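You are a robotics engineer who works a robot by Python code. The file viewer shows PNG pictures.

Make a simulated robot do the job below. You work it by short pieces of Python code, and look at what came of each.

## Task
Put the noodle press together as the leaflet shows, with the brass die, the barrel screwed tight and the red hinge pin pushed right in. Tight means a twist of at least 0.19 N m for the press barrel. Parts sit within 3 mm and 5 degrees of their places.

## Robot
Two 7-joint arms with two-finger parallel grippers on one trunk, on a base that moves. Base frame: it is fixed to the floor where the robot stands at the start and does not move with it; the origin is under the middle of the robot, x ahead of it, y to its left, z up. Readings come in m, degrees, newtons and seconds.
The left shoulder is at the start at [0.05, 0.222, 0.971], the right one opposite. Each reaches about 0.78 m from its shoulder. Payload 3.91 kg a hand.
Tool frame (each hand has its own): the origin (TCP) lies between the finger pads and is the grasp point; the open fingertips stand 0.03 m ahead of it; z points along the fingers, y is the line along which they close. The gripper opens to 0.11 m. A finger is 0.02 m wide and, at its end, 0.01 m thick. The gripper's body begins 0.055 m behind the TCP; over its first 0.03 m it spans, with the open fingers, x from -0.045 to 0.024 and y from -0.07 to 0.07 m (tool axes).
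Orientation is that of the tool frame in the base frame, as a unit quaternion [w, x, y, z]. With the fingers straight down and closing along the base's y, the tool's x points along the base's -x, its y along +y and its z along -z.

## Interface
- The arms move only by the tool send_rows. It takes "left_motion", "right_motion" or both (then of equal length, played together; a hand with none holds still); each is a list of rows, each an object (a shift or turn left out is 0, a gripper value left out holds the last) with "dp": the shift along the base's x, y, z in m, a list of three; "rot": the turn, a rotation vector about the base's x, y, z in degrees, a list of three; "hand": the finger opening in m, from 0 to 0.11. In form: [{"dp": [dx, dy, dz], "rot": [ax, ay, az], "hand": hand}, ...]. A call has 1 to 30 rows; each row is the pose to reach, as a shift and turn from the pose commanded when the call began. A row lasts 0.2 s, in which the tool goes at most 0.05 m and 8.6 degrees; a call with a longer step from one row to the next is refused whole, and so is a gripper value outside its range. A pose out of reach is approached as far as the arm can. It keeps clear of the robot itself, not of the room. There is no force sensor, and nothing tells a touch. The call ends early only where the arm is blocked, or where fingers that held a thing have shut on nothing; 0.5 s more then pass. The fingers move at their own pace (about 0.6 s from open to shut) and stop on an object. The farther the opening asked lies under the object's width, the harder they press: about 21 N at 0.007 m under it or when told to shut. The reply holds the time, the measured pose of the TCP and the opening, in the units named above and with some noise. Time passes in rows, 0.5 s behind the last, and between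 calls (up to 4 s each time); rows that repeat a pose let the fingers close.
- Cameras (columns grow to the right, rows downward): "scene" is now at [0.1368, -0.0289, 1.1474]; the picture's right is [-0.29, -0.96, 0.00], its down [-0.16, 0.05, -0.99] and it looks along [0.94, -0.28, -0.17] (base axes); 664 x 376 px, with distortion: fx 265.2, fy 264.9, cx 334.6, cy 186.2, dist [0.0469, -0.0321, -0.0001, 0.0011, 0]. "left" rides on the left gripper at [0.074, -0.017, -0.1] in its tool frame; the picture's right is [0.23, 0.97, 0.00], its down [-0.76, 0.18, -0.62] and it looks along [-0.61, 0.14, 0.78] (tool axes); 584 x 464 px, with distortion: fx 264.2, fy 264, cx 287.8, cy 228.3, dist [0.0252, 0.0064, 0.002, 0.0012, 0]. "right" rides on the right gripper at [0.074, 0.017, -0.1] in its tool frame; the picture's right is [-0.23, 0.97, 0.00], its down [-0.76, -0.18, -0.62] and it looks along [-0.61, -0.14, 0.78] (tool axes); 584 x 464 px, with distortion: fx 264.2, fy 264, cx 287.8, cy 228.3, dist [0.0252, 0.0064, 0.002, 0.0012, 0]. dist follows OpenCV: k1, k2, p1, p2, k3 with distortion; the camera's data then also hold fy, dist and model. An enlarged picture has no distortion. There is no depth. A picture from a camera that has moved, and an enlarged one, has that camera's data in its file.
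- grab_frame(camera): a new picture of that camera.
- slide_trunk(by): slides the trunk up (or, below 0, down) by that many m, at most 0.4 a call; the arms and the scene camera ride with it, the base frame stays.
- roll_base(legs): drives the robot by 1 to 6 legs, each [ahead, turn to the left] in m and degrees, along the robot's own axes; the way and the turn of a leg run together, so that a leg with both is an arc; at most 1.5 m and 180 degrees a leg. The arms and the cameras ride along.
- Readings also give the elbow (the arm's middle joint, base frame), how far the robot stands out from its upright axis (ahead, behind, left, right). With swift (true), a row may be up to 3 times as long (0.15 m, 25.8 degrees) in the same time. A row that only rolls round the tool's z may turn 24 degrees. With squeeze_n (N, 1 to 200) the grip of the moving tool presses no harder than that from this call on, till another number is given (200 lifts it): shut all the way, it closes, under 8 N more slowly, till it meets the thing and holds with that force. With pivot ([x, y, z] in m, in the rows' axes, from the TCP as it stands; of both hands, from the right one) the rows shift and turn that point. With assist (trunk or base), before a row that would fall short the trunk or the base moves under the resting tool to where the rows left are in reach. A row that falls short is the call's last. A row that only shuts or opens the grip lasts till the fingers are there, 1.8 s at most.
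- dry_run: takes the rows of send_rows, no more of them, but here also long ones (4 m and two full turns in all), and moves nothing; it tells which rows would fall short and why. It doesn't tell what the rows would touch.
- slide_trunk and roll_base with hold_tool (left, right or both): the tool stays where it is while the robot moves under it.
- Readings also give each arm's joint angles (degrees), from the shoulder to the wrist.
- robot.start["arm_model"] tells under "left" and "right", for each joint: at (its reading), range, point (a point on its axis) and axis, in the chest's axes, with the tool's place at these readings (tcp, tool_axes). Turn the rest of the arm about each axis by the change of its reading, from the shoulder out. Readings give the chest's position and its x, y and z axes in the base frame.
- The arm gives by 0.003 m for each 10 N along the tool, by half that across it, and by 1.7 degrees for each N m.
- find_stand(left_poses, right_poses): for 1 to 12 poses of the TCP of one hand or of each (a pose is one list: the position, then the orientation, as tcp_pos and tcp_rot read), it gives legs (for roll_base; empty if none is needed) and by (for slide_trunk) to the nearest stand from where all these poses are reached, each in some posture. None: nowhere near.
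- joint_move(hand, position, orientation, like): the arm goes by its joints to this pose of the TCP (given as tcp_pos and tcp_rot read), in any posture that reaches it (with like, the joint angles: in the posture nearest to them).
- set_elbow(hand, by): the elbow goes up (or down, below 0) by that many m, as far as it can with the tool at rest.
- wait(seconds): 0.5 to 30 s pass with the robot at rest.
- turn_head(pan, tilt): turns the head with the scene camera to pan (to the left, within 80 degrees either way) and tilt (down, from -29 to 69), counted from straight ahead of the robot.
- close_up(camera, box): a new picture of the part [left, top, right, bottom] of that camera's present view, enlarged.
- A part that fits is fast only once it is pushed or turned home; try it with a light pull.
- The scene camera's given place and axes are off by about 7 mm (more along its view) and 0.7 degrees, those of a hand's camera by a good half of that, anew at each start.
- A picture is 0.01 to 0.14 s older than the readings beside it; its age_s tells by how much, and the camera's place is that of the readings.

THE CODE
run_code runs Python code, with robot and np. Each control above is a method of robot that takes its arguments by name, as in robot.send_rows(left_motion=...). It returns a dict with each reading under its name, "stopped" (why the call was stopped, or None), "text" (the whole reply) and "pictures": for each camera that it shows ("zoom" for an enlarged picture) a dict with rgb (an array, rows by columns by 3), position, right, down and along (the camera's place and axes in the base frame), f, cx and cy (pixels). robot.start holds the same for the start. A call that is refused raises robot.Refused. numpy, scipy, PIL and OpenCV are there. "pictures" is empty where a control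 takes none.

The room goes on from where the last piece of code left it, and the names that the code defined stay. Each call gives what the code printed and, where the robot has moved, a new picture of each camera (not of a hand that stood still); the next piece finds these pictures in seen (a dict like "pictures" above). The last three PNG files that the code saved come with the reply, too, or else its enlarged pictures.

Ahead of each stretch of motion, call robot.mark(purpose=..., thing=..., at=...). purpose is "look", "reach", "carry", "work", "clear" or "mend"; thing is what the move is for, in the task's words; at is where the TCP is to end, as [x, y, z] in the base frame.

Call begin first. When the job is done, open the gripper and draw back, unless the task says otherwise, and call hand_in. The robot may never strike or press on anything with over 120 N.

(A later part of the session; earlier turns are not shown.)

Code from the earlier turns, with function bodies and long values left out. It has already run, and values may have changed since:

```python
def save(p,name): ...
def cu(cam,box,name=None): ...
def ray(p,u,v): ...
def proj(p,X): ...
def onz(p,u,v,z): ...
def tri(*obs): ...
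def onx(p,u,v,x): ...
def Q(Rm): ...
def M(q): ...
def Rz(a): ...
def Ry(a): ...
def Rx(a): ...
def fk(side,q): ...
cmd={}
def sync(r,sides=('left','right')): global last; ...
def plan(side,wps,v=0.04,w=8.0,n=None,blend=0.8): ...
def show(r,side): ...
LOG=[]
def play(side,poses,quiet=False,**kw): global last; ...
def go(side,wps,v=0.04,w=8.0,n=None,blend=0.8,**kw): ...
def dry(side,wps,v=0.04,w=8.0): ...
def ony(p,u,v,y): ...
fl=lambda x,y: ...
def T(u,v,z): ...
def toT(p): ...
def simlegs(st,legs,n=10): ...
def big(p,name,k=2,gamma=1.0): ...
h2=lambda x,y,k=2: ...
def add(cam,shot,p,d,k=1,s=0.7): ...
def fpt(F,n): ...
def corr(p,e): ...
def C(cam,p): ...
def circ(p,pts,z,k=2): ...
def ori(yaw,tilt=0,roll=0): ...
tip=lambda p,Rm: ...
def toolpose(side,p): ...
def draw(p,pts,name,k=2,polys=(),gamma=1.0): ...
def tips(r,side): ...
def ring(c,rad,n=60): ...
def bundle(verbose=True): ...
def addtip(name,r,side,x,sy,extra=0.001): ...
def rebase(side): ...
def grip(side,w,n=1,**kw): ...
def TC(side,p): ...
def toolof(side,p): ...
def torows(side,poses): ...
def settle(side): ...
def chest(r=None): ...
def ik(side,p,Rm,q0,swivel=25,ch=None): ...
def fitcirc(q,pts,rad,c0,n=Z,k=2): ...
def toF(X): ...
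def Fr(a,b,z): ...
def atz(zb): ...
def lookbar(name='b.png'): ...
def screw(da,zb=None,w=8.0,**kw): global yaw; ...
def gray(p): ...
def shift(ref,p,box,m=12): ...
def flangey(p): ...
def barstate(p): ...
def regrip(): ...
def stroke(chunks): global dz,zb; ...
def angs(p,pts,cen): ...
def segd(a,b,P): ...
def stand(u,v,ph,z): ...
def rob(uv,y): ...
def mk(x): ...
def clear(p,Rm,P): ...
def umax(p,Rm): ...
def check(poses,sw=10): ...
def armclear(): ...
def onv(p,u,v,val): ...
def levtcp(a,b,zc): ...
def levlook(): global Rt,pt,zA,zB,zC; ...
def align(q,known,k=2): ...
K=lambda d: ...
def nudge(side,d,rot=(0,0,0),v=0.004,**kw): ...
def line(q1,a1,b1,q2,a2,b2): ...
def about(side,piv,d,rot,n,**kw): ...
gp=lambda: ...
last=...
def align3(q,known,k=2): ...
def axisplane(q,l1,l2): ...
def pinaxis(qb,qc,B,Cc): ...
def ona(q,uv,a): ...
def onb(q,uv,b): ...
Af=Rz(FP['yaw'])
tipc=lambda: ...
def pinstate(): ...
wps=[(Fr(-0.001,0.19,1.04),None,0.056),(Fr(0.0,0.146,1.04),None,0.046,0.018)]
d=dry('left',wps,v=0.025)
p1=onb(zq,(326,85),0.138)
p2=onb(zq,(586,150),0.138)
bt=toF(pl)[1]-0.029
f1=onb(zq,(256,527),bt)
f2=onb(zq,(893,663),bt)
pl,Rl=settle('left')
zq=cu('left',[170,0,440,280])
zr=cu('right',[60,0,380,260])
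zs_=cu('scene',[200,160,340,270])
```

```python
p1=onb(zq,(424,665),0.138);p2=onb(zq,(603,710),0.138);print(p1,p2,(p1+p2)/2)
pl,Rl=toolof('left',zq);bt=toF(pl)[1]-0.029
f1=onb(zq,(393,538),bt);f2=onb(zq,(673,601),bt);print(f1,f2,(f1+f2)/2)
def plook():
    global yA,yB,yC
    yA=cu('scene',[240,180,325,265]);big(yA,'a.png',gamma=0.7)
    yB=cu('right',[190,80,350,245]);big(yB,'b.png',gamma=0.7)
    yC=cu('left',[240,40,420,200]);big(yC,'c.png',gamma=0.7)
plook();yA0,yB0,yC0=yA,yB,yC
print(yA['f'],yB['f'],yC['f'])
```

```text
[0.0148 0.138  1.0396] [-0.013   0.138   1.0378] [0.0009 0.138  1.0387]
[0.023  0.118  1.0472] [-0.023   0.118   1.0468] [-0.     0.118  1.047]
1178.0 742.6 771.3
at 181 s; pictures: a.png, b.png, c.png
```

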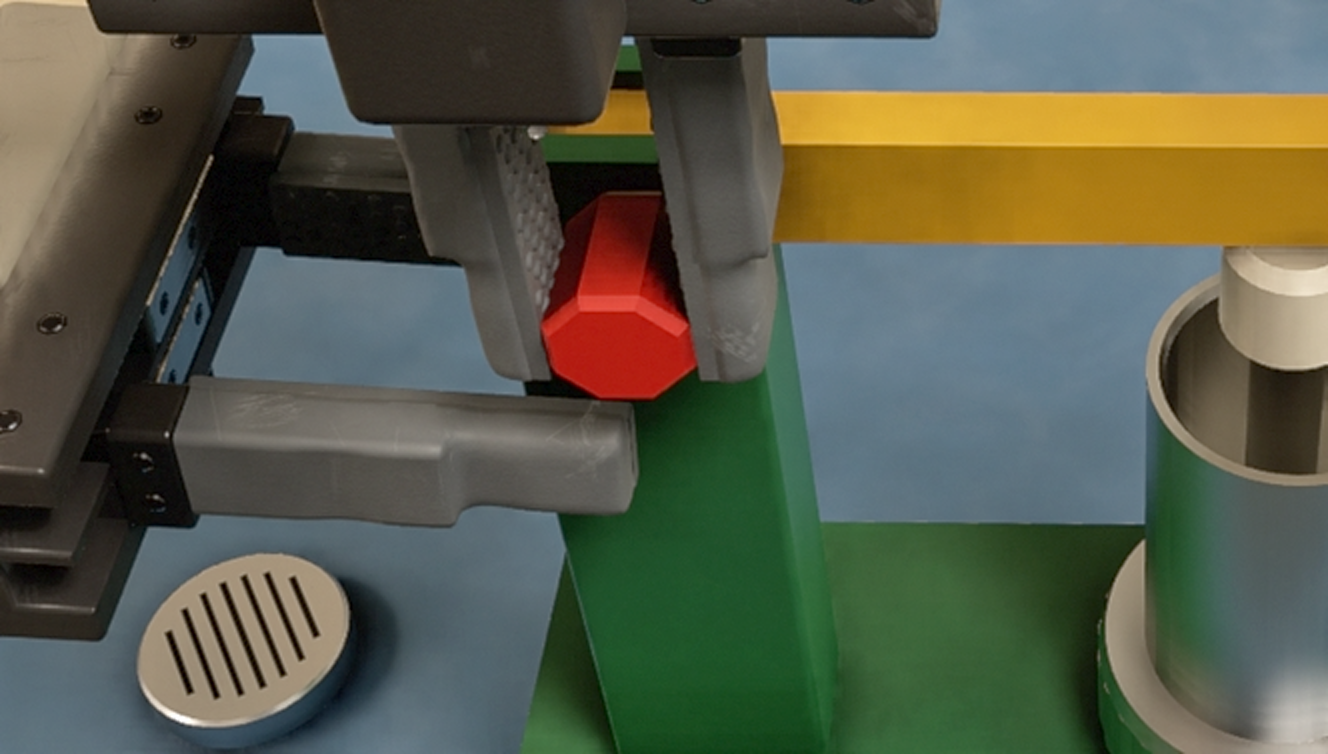

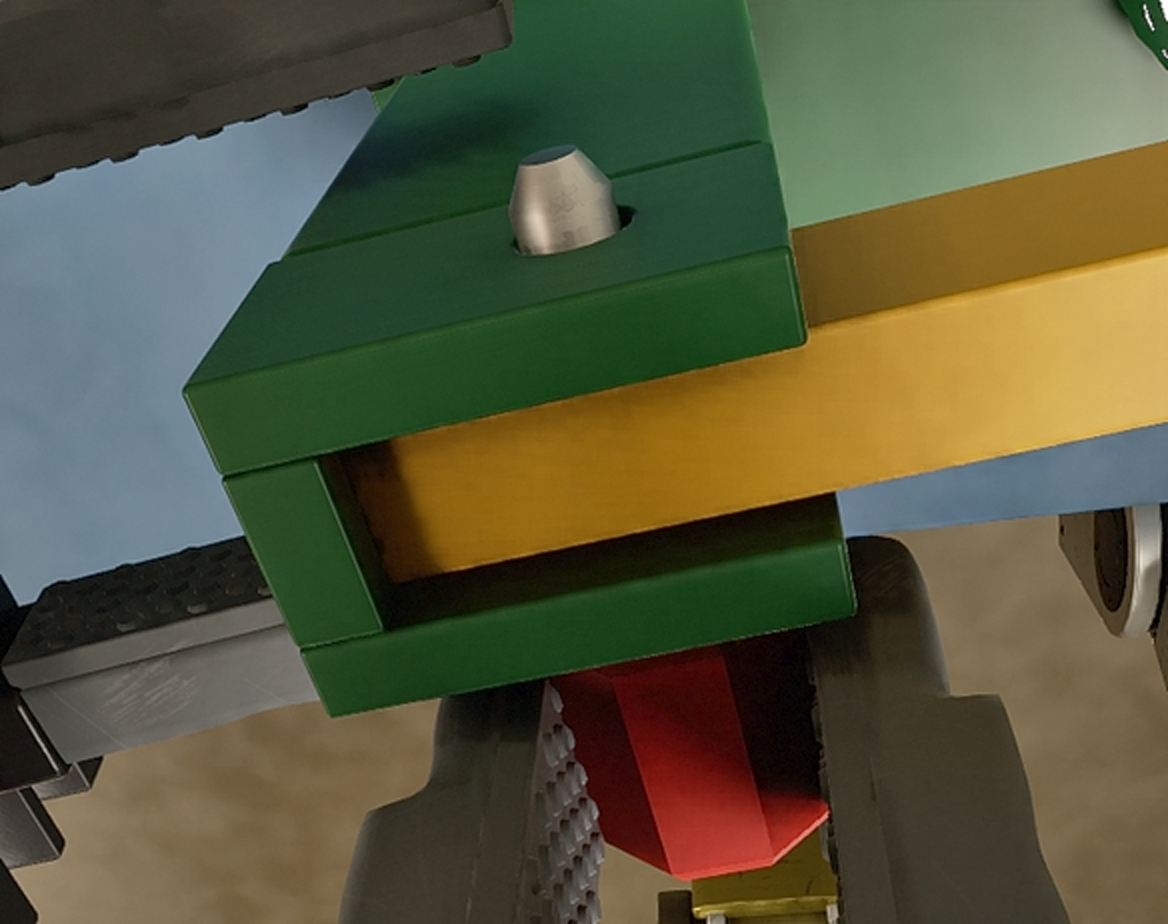

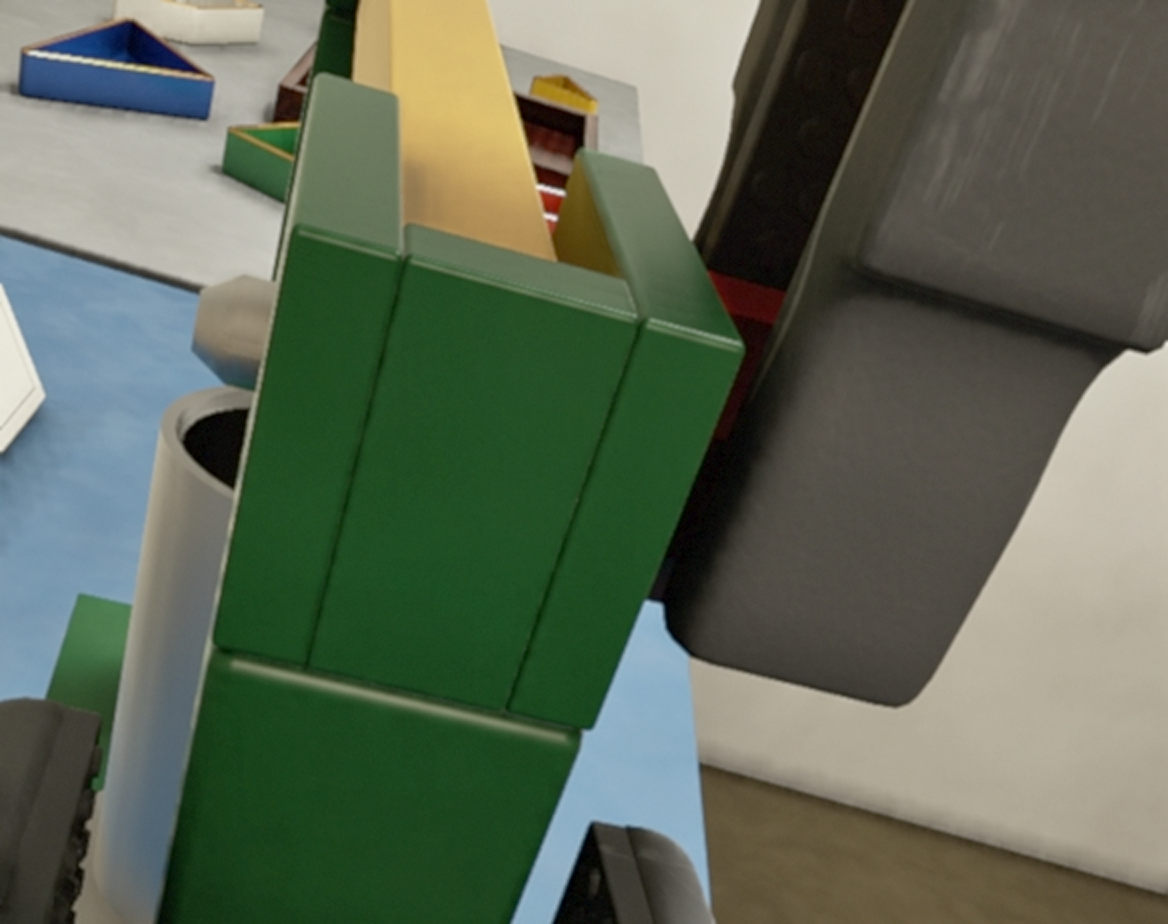

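```python
def pstate():
    a=shift(yC0,yC,(150,105,340,190),m=30);b=shift(yC0,yC,(90,140,112,185),m=30);c=shift(yC0,yC,(400,290,500,365),m=30);bg=shift(yC0,yC,(5,5,110,65),m=30)
    d=shift(yB0,yB,(85,180,200,330),m=30);e=shift(yB0,yB,(310,395,420,445),m=30)
    f_=shift(yA0,yA,(385,30,660,130),m=20);g=shift(yA0,yA,(560,130,660,260),m=20)
    print('  side: post',a.round(1),'tip',b.round(1),'finger',c.round(1),'bg',bg.round(1),'=> tip in by mm',round((a[0]*0.085-b[0]*0.112)/0.7713,2))
    print('  top: post',d.round(1),'head',e.round(1),'| scene lever',f_.round(1),'barrel',g.round(1))
robot.mark(purpose='work',thing='red hinge pin',at=[float(x) for x in cmd['right'][0]+Af@np.array([0.0045,-0.0005,-0.0004])])
play('left',[(cmd['left'][0],cmd['left'][1],w) for w in (0.033,0.018)])
nudge('right',[0.0045,-0.0005,-0.0004],v=0.001)
settle('left');settle('right');plook();pstate()
```

```text
t 181.7 left [0.731  0.0528 1.0406] err mm [ 0.7 -2.2  0.6] deg [-0.01  0.15  0.21] grip 0.0286 q [  60.3   70.4  -89.   104.2   -1.4   47.  -117.5] elbow [0.5463 0.423  1.1766] chest z 1.2349 
t 183.0 right [0.7007 0.0194 1.1004] err mm [-3.6  0.9 -1.7] deg [-0.1   0.04  0.07] grip 0.0221 q [107.2  -8.6 -98.2  78.5 -71.4  83.3  77. ] elbow [ 0.6046 -0.2514  1.3202] chest z 1.2349 
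  at rest [0.7295 0.0559 1.0386] err mm [-0.8  0.9 -1.4] deg [0.13 0.15 0.09]
  at rest [0.701  0.0198 1.1018] err mm [-3.3  1.2 -0.3] deg [-0.15  0.1  -0.03]
  side: post [4. 1. 1.] tip [-5.4 -1.6  1. ] finger [-3.9 -1.9  1. ] bg [ 0.3 -0.   1. ] => tip in by mm 1.22
  top: post [-12.  -28.3   0.7] head [-0. -0.  1.] | scene lever [ 1.4 -0.3  1. ] barrel [ 0.2 -0.4  1. ]
at 183 s; pictures: scene, left, a.png, b.png, c.png
```

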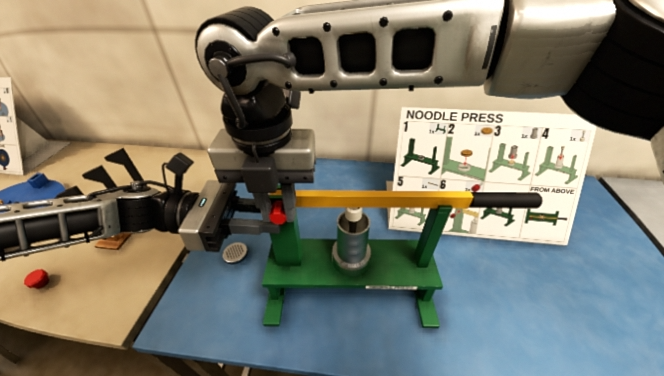

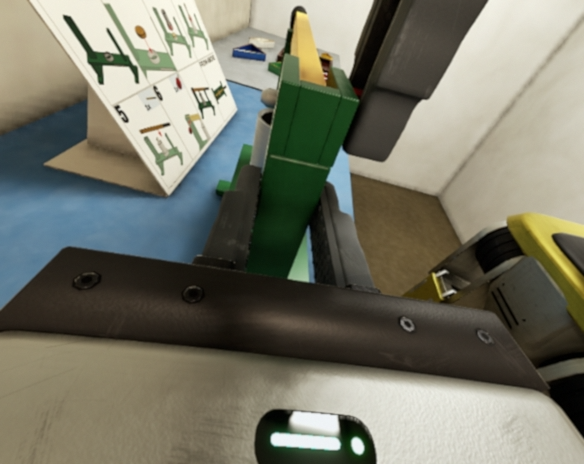

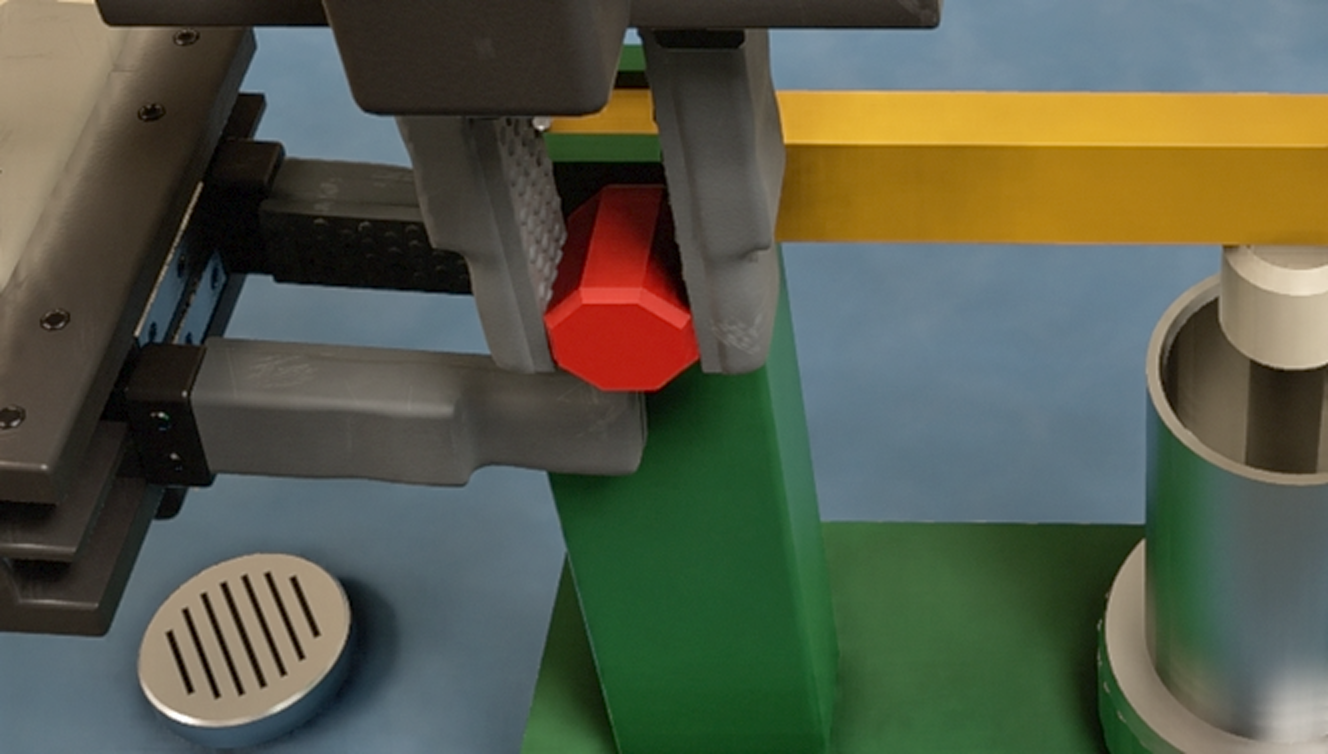

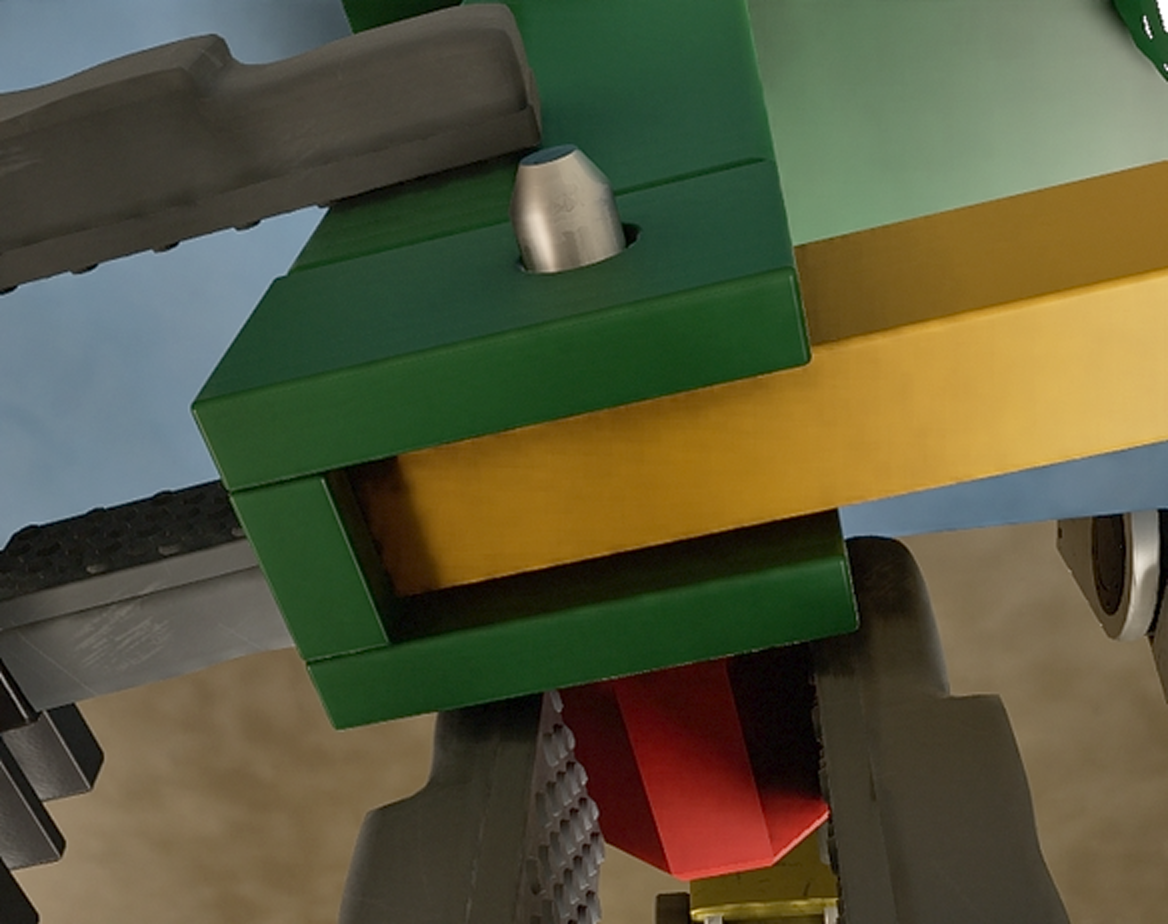

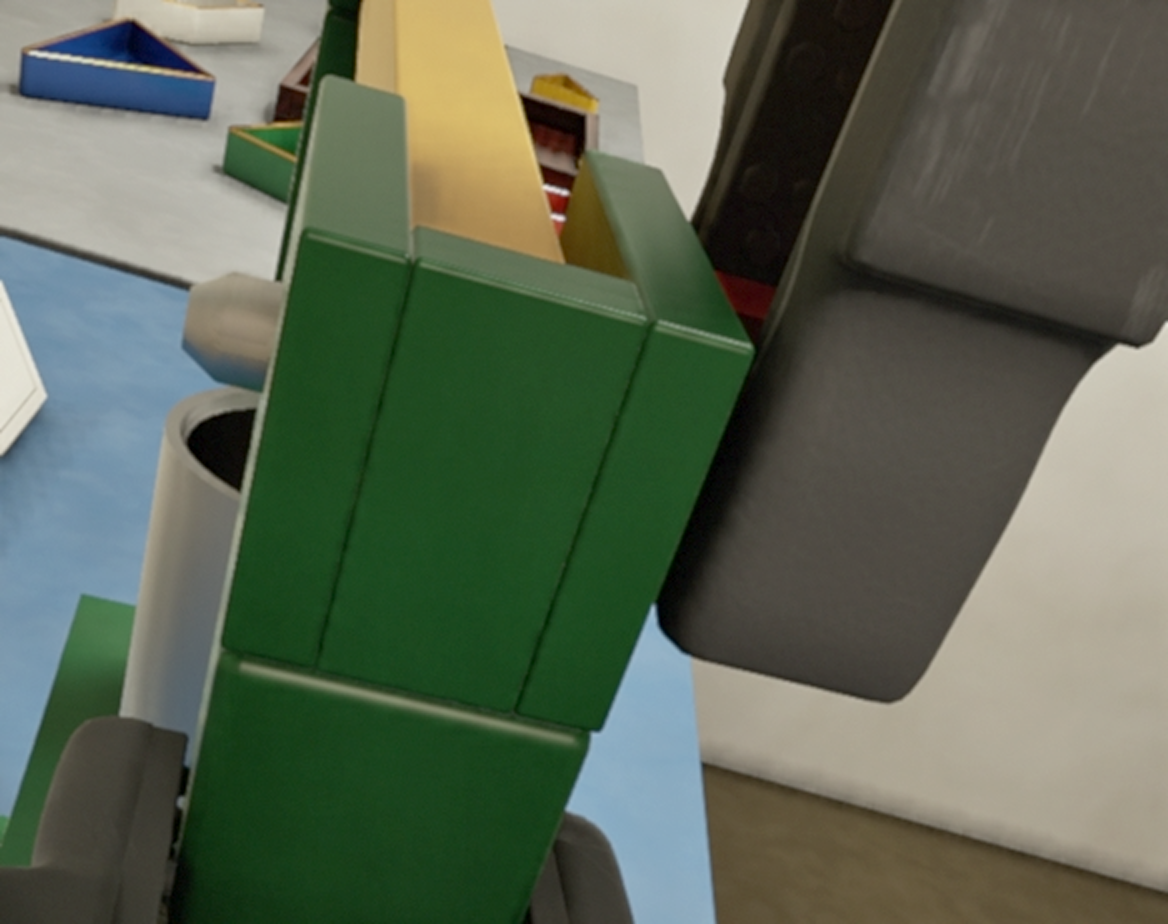

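```python
for i in range(3): settle('right')
print(shift(yB0,yB,(300,120,420,200),m=30),shift(yB0,yB,(250,68,310,105),m=10))
for r_ in LOG[-14:]:
    print(r_['t'],toF(np.array(r_['right_tcp_pos'])).round(4),r_['right_joint angles'],r_['right_elbow'],r_['right_grip_width'])
yA1,yB1,yC1=yA,yB,yC
```

```text
at rest [0.701  0.0198 1.1018] err mm [-3.3  1.2 -0.3] deg [-0.15  0.1  -0.03]
  at rest [0.701  0.0198 1.1018] err mm [-3.3  1.2 -0.3] deg [-0.15  0.1  -0.03]
  at rest [0.701  0.0198 1.1018] err mm [-3.3  1.2 -0.3] deg [-0.15  0.1  -0.03]
[2.1144 9.4858 0.9866] [ 0.0804 -0.0207  0.9926]
156.8 [-0.158  -0.1892  1.4234] [164.1, 36.3, -113.6, 89.0, -32.1, 115.2, -126.4] [0.3654, -0.4362, 1.4746] 0.1095
157.9 [-0.1577 -0.1878  1.4213] [164.1, 36.3, -113.6, 89.1, -32.1, 115.1, -126.4] [0.3654, -0.4362, 1.4746] 0.1095
159.0 [-0.1579 -0.1878  1.4213] [164.1, 36.3, -113.6, 89.1, -32.1, 115.1, -126.4] [0.3654, -0.4362, 1.4746] 0.1095
166.0 [-0.118  -0.5751  0.8534] [86.3, 72.8, -127.3, 67.2, -72.4, 52.1, -12.6] [0.3719, -0.5616, 1.2126] 0.0511
166.8 [-0.1177 -0.5751  0.8533] [86.2, 72.5, -127.3, 66.8, -72.3, 52.5, -12.6] [0.3713, -0.5617, 1.212] 0.0222
172.4 [-0.0771  0.1096  1.0989] [108.9, -7.0, -97.2, 89.4, -70.8, 81.2, 86.2] [0.603, -0.2562, 1.3294] 0.0221
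173.3 [-0.0685  0.1082  1.1002] [108.9, -7.0, -97.4, 88.3, -71.1, 81.4, 85.1] [0.6009, -0.2614, 1.3247] 0.0221
175.2 [-0.0519  0.1081  1.1023] [108.2, -7.4, -97.7, 84.3, -71.3, 82.2, 81.6] [0.604, -0.2555, 1.3232] 0.0221
176.9 [-0.0291  0.1079  1.1009] [107.3, -8.4, -98.1, 79.0, -71.4, 83.2, 77.5] [0.6029, -0.2533, 1.3179] 0.0221
177.8 [-0.0291  0.1085  1.1023] [107.2, -8.7, -98.1, 78.2, -71.3, 83.4, 77.0] [0.6033, -0.2531, 1.316] 0.0221
178.9 [-0.0298  0.1096  1.1023] [107.3, -8.5, -98.1, 78.9, -71.4, 83.2, 77.6] [0.6046, -0.2514, 1.3202] 0.0221
180.7 [-0.0298  0.1095  1.1022] [107.3, -8.5, -98.1, 78.9, -71.4, 83.2, 77.6] [0.6046, -0.2514, 1.3202] 0.0221
181.7 [-0.0295  0.1094  1.1021] [107.3, -8.5, -98.1, 78.9, -71.4, 83.2, 77.6] [0.6046, -0.2514, 1.3202] 0.0221
183.0 [-0.028   0.1091  1.1004] [107.2, -8.6, -98.2, 78.5, -71.4, 83.3, 77.0] [0.6046, -0.2514, 1.3202] 0.0221
at 183 s; pictures: none, as the robot has not moved
```

```python
def both(dl,dr,n):
    global last
    pl=[(cmd['left'][0]+Af@np.array(dl)*(i+1)/n,cmd['left'][1],cmd['left'][2]) for i in range(n)]
    pr=[(cmd['right'][0]+Af@np.array(dr)*(i+1)/n,cmd['right'][1],cmd['right'][2]) for i in range(n)]
    r=robot.send_rows(left_motion=torows('left',pl),right_motion=torows('right',pr));last=r;LOG.append(r)
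    cmd['left']=list(pl[-1]);cmd['right']=list(pr[-1]);show(r,'left');show(r,'right')
    if r['stopped']: print(r['text']);sync(r,('left','right'))
    return r
def pstate():
    a=shift(yC0,yC,(150,105,340,190),m=40);b=shift(yC0,yC,(90,140,112,185),m=40);bg=shift(yC0,yC,(5,5,110,65),m=30)
    d=shift(yB0,yB,(300,120,420,200),m=40);e=shift(yB0,yB,(250,68,310,105),m=30)
    f_=shift(yA0,yA,(385,30,660,130),m=20);g=shift(yA0,yA,(560,130,660,260),m=20)
    print('  side: post',a.round(1),'tip',b.round(1),'bg',bg.round(1),'=> tip in by mm',round((a[0]*0.085-b[0]*0.112)/0.7713,2))
    print('  top: post',d.round(1),'tip',e.round(1),'=> in px',round(d[1]-e[1],1),'| scene lever',f_.round(1),'barrel',g.round(1))
both([-0.0025,0,0],[0.002,0,0],3)
settle('left');settle('right');plook();pstate()
```

```text
t 183.9 left [0.7309 0.0528 1.0406] err mm [ 3.1 -2.3  0.6] deg [-0.07  0.1   0.15] grip 0.0286 q [  60.2   70.3  -88.9  103.9   -1.4   47.2 -117.5] elbow [0.5461 0.4236 1.1725] chest z 1.2347 
t 183.9 right [0.7009 0.0194 1.1004] err mm [-5.4  0.9 -1.7] deg [-0.21  0.28 -0.04] grip 0.0221 q [107.1  -8.8 -98.1  77.9 -71.2  83.6  76.7] elbow [ 0.6022 -0.2495  1.32  ] chest z 1.2347 
  at rest [0.7295 0.0559 1.0386] err mm [ 1.7  0.8 -1.4] deg [0.13 0.15 0.1 ]
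  at rest [0.7003 0.02   1.1027] err mm [-6.   1.6  0.6] deg [-0.2   0.43  0.02]
  side: post [3.9 1.  1. ] tip [-5.  -1.3  0.9] bg [ 0.3 -0.   1. ] => tip in by mm 1.15
  top: post [ 2.6 11.   1. ] tip [1. 0. 1.] => in px 10.9 | scene lever [ 0.4 -0.5  1. ] barrel [-1.  -0.6  1. ]
at 184 s; pictures: scene, a.png, b.png, c.png
```

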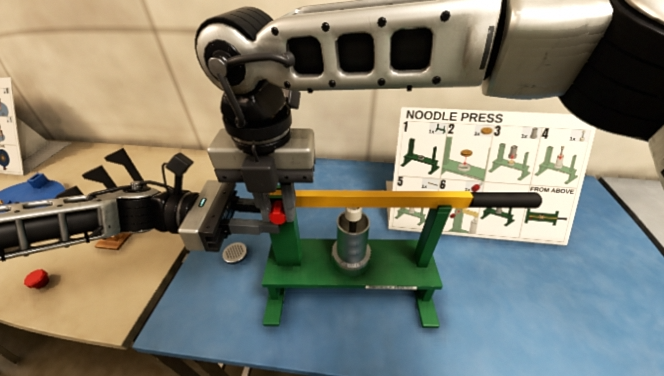

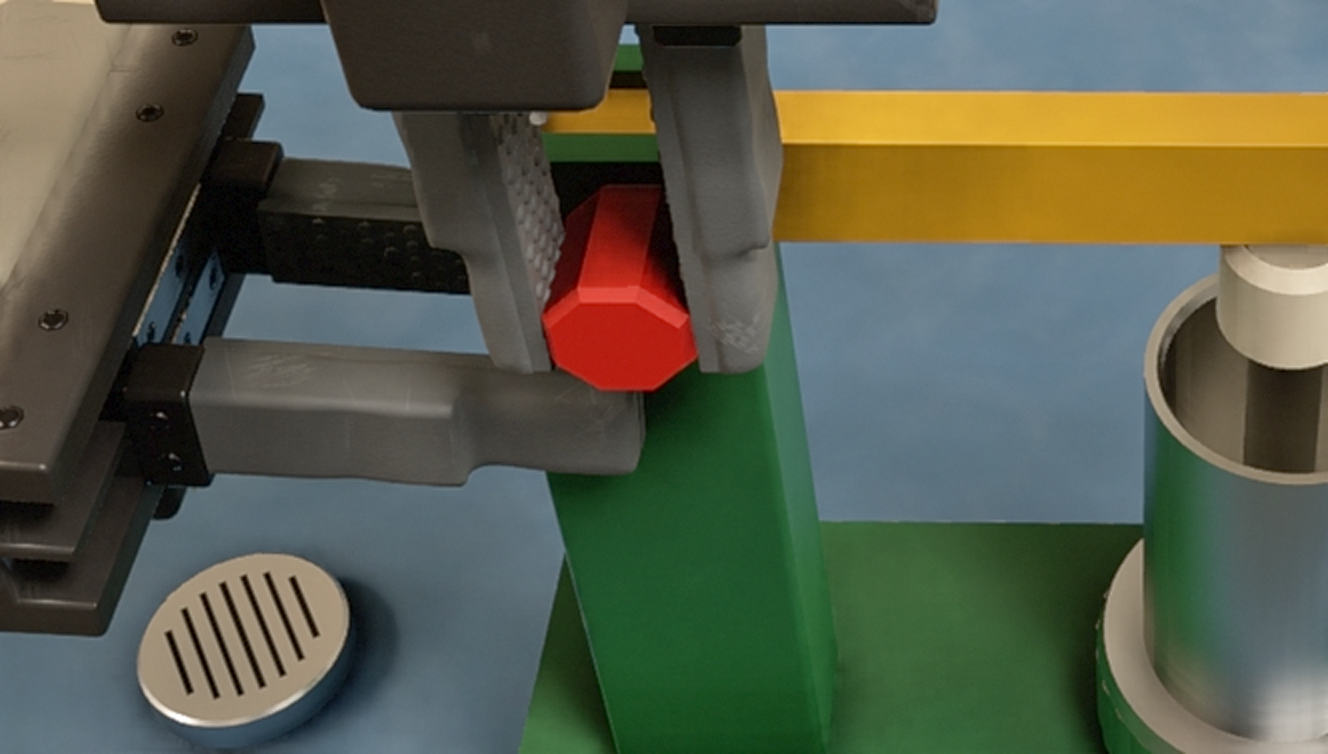

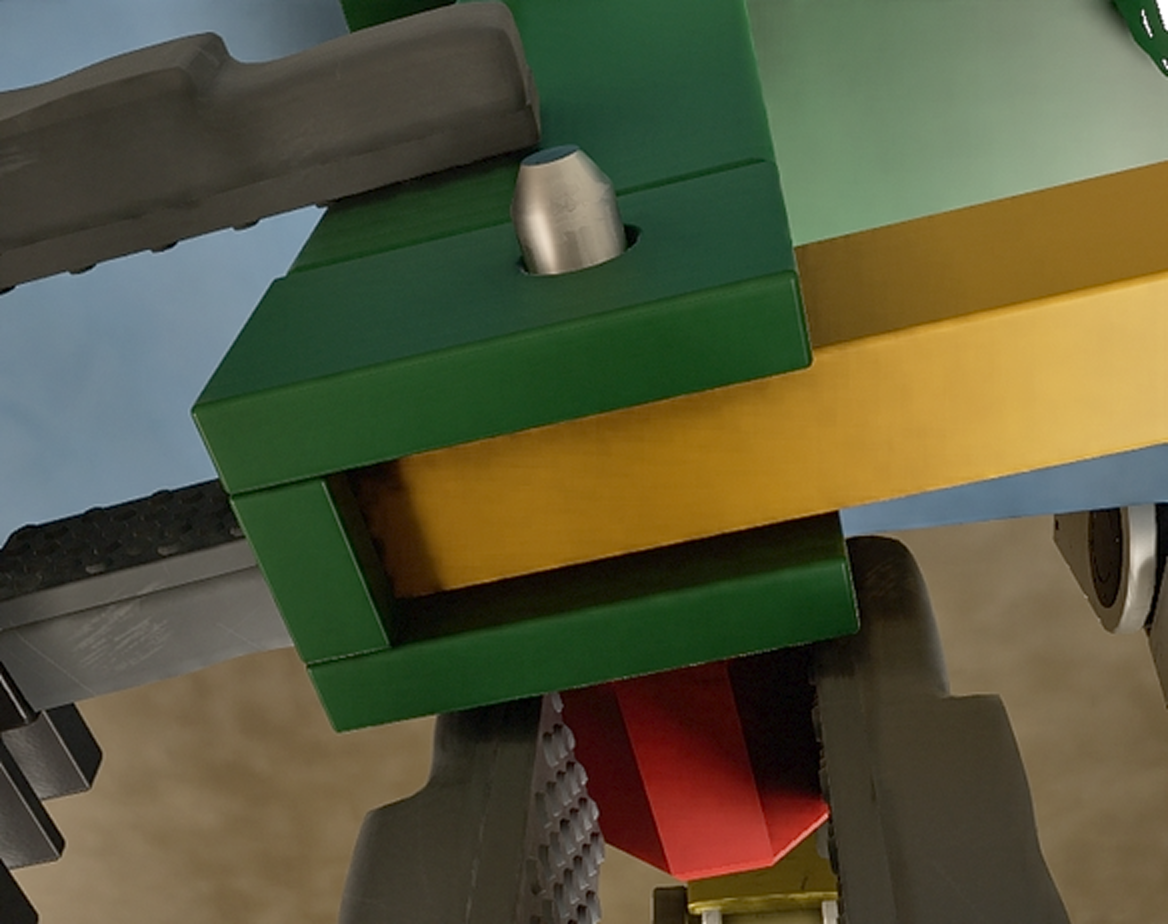

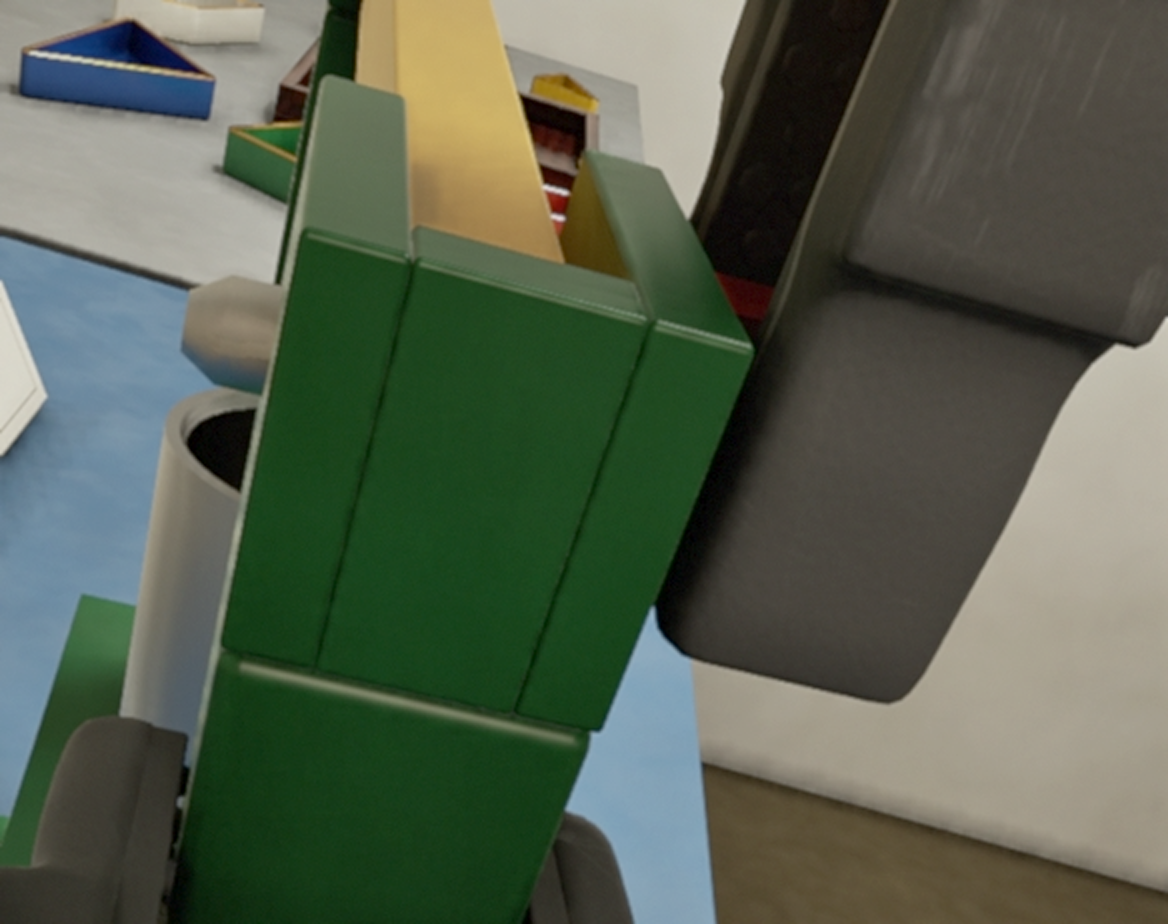

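```python
robot.mark(purpose='work',thing='red hinge pin',at=[float(x) for x in cmd['right'][0]+Af@np.array([-0.0065,0,0])])
both([0.003,0,0],[-0.0065,0,0],5)
settle('left');settle('right');plook();pstate()
```

```text
t 185.1 left [0.731  0.0528 1.0406] err mm [ 0.2 -2.2  0.6] deg [-0.07  0.1   0.15] grip 0.0286 q [  60.2   70.3  -88.9  104.1   -1.5   47.  -117.4] elbow [0.5461 0.4236 1.1725] chest z 1.2345 
t 185.1 right [0.699  0.0194 1.1022] err mm [-0.8  0.7  0.1] deg [-0.11 -0.19 -0.04] grip 0.0221 q [107.4  -8.5 -98.2  79.2 -71.8  83.   77.8] elbow [ 0.605  -0.2539  1.3201] chest z 1.2345 
  at rest [0.7295 0.0559 1.0386] err mm [-1.3  0.9 -1.4] deg [0.12 0.14 0.09]
  at rest [0.6991 0.0188 1.1016] err mm [-0.7  0.1 -0.5] deg [-0.06 -0.32 -0.18]
  side: post [4.  0.9 1. ] tip [ 0.3 -0.   1. ] bg [0.1 0.  1. ] => tip in by mm 0.39
  top: post [1.  3.5 1. ] tip [1.2 0.1 1. ] => in px 3.4 | scene lever [ 0.1 -0.1  1. ] barrel [ 0. -0.  1.]
at 185 s; pictures: scene, a.png, b.png, c.png
```

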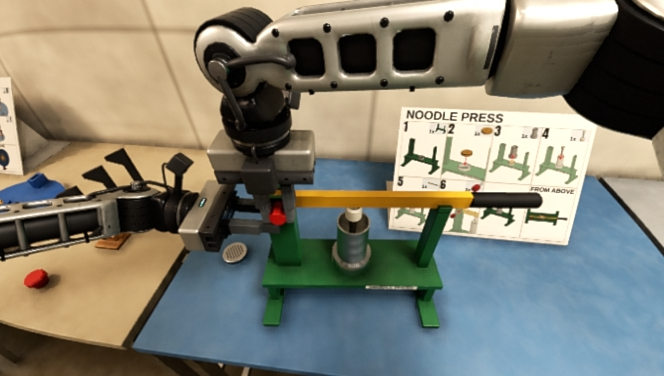

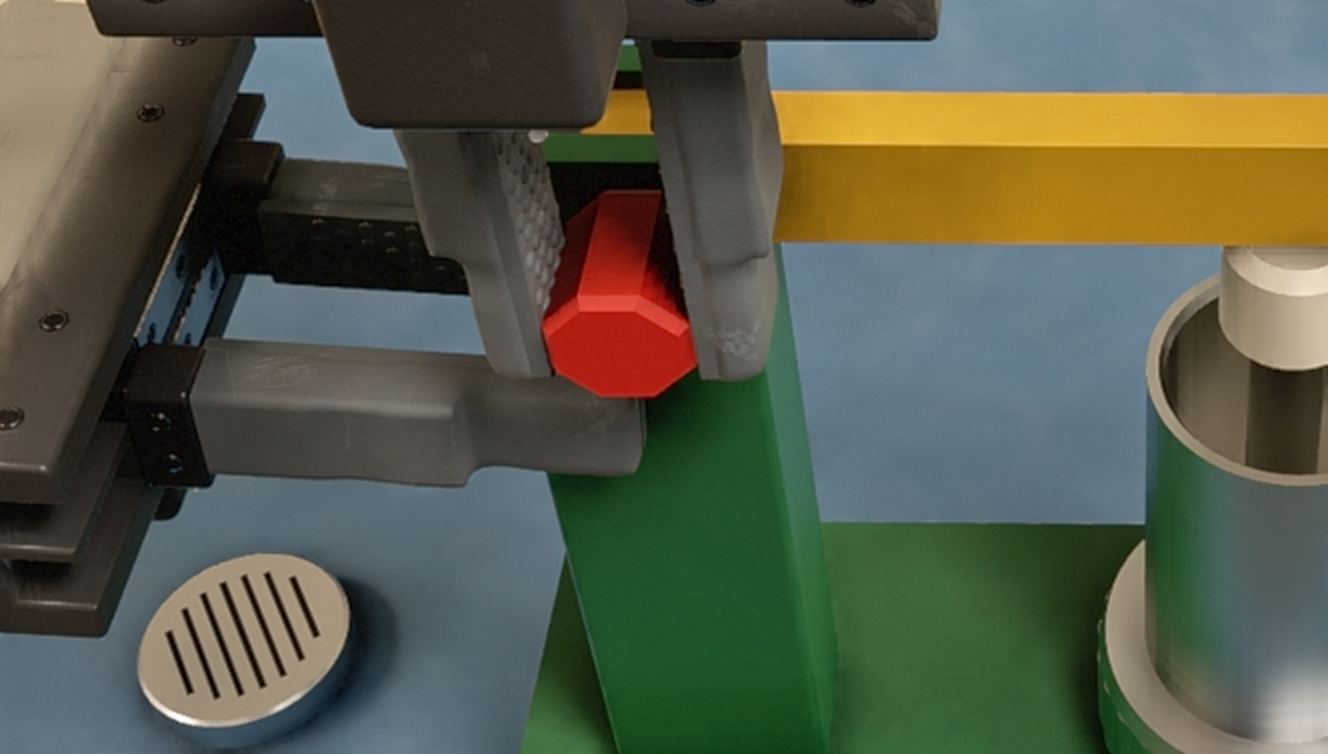

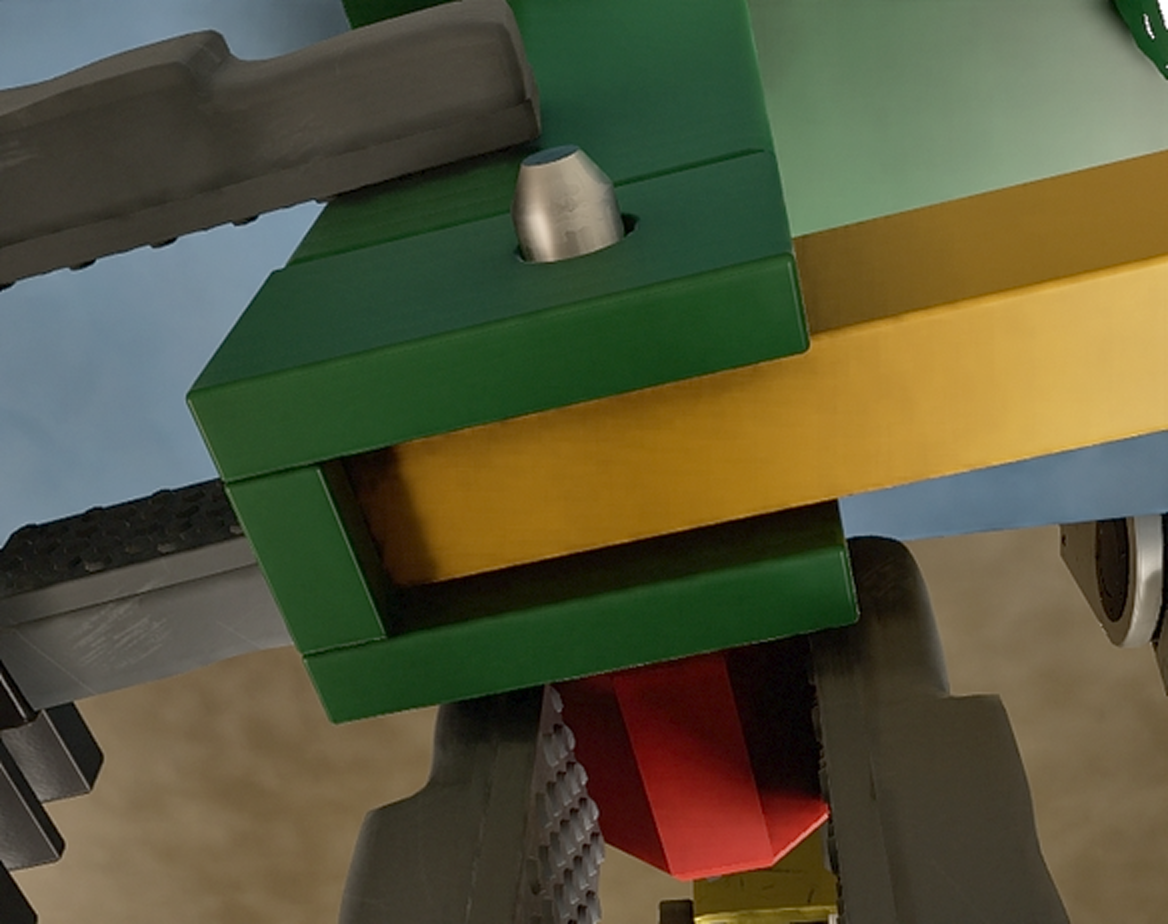

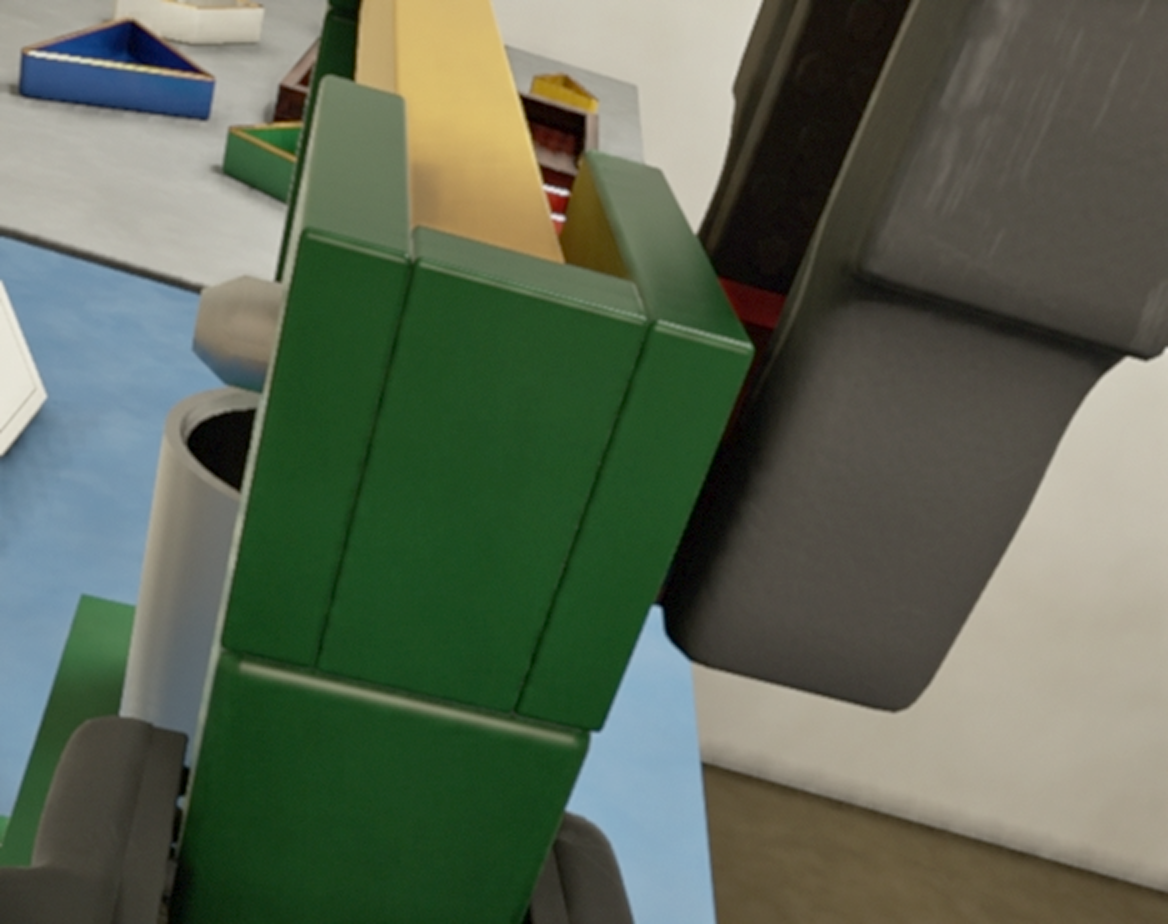

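```python
yA2,yB2,yC2=yA,yB,yC
nudge('right',[-0.0015,0,0],v=0.001)
settle('left');settle('right');plook();pstate()
```

```text
t 185.8 right [0.6979 0.0187 1.1002] err mm [-0.4 -0.1 -1.9] deg [ 0.01 -0.19 -0.04] grip 0.0221 q [107.4  -8.2 -98.2  79.8 -71.8  82.8  78.1] elbow [ 0.6039 -0.2546  1.3215] chest z 1.2345 
  at rest [0.7295 0.0559 1.0386] err mm [-1.3  0.9 -1.4] deg [0.13 0.14 0.09]
  at rest [0.697  0.0194 1.1   ] err mm [-1.3  0.6 -2.1] deg [-0.05 -0.34 -0.17]
  side: post [4.  0.9 1. ] tip [11.1  3.3  1. ] bg [0.1 0.  1. ] => tip in by mm -1.17
  top: post [-6.5 -6.3  1. ] tip [1.2 0.1 1. ] => in px -6.4 | scene lever [1.2 0.  1. ] barrel [-0.1  0.   1. ]
at 186 s; pictures: scene, a.png, b.png, c.png
```

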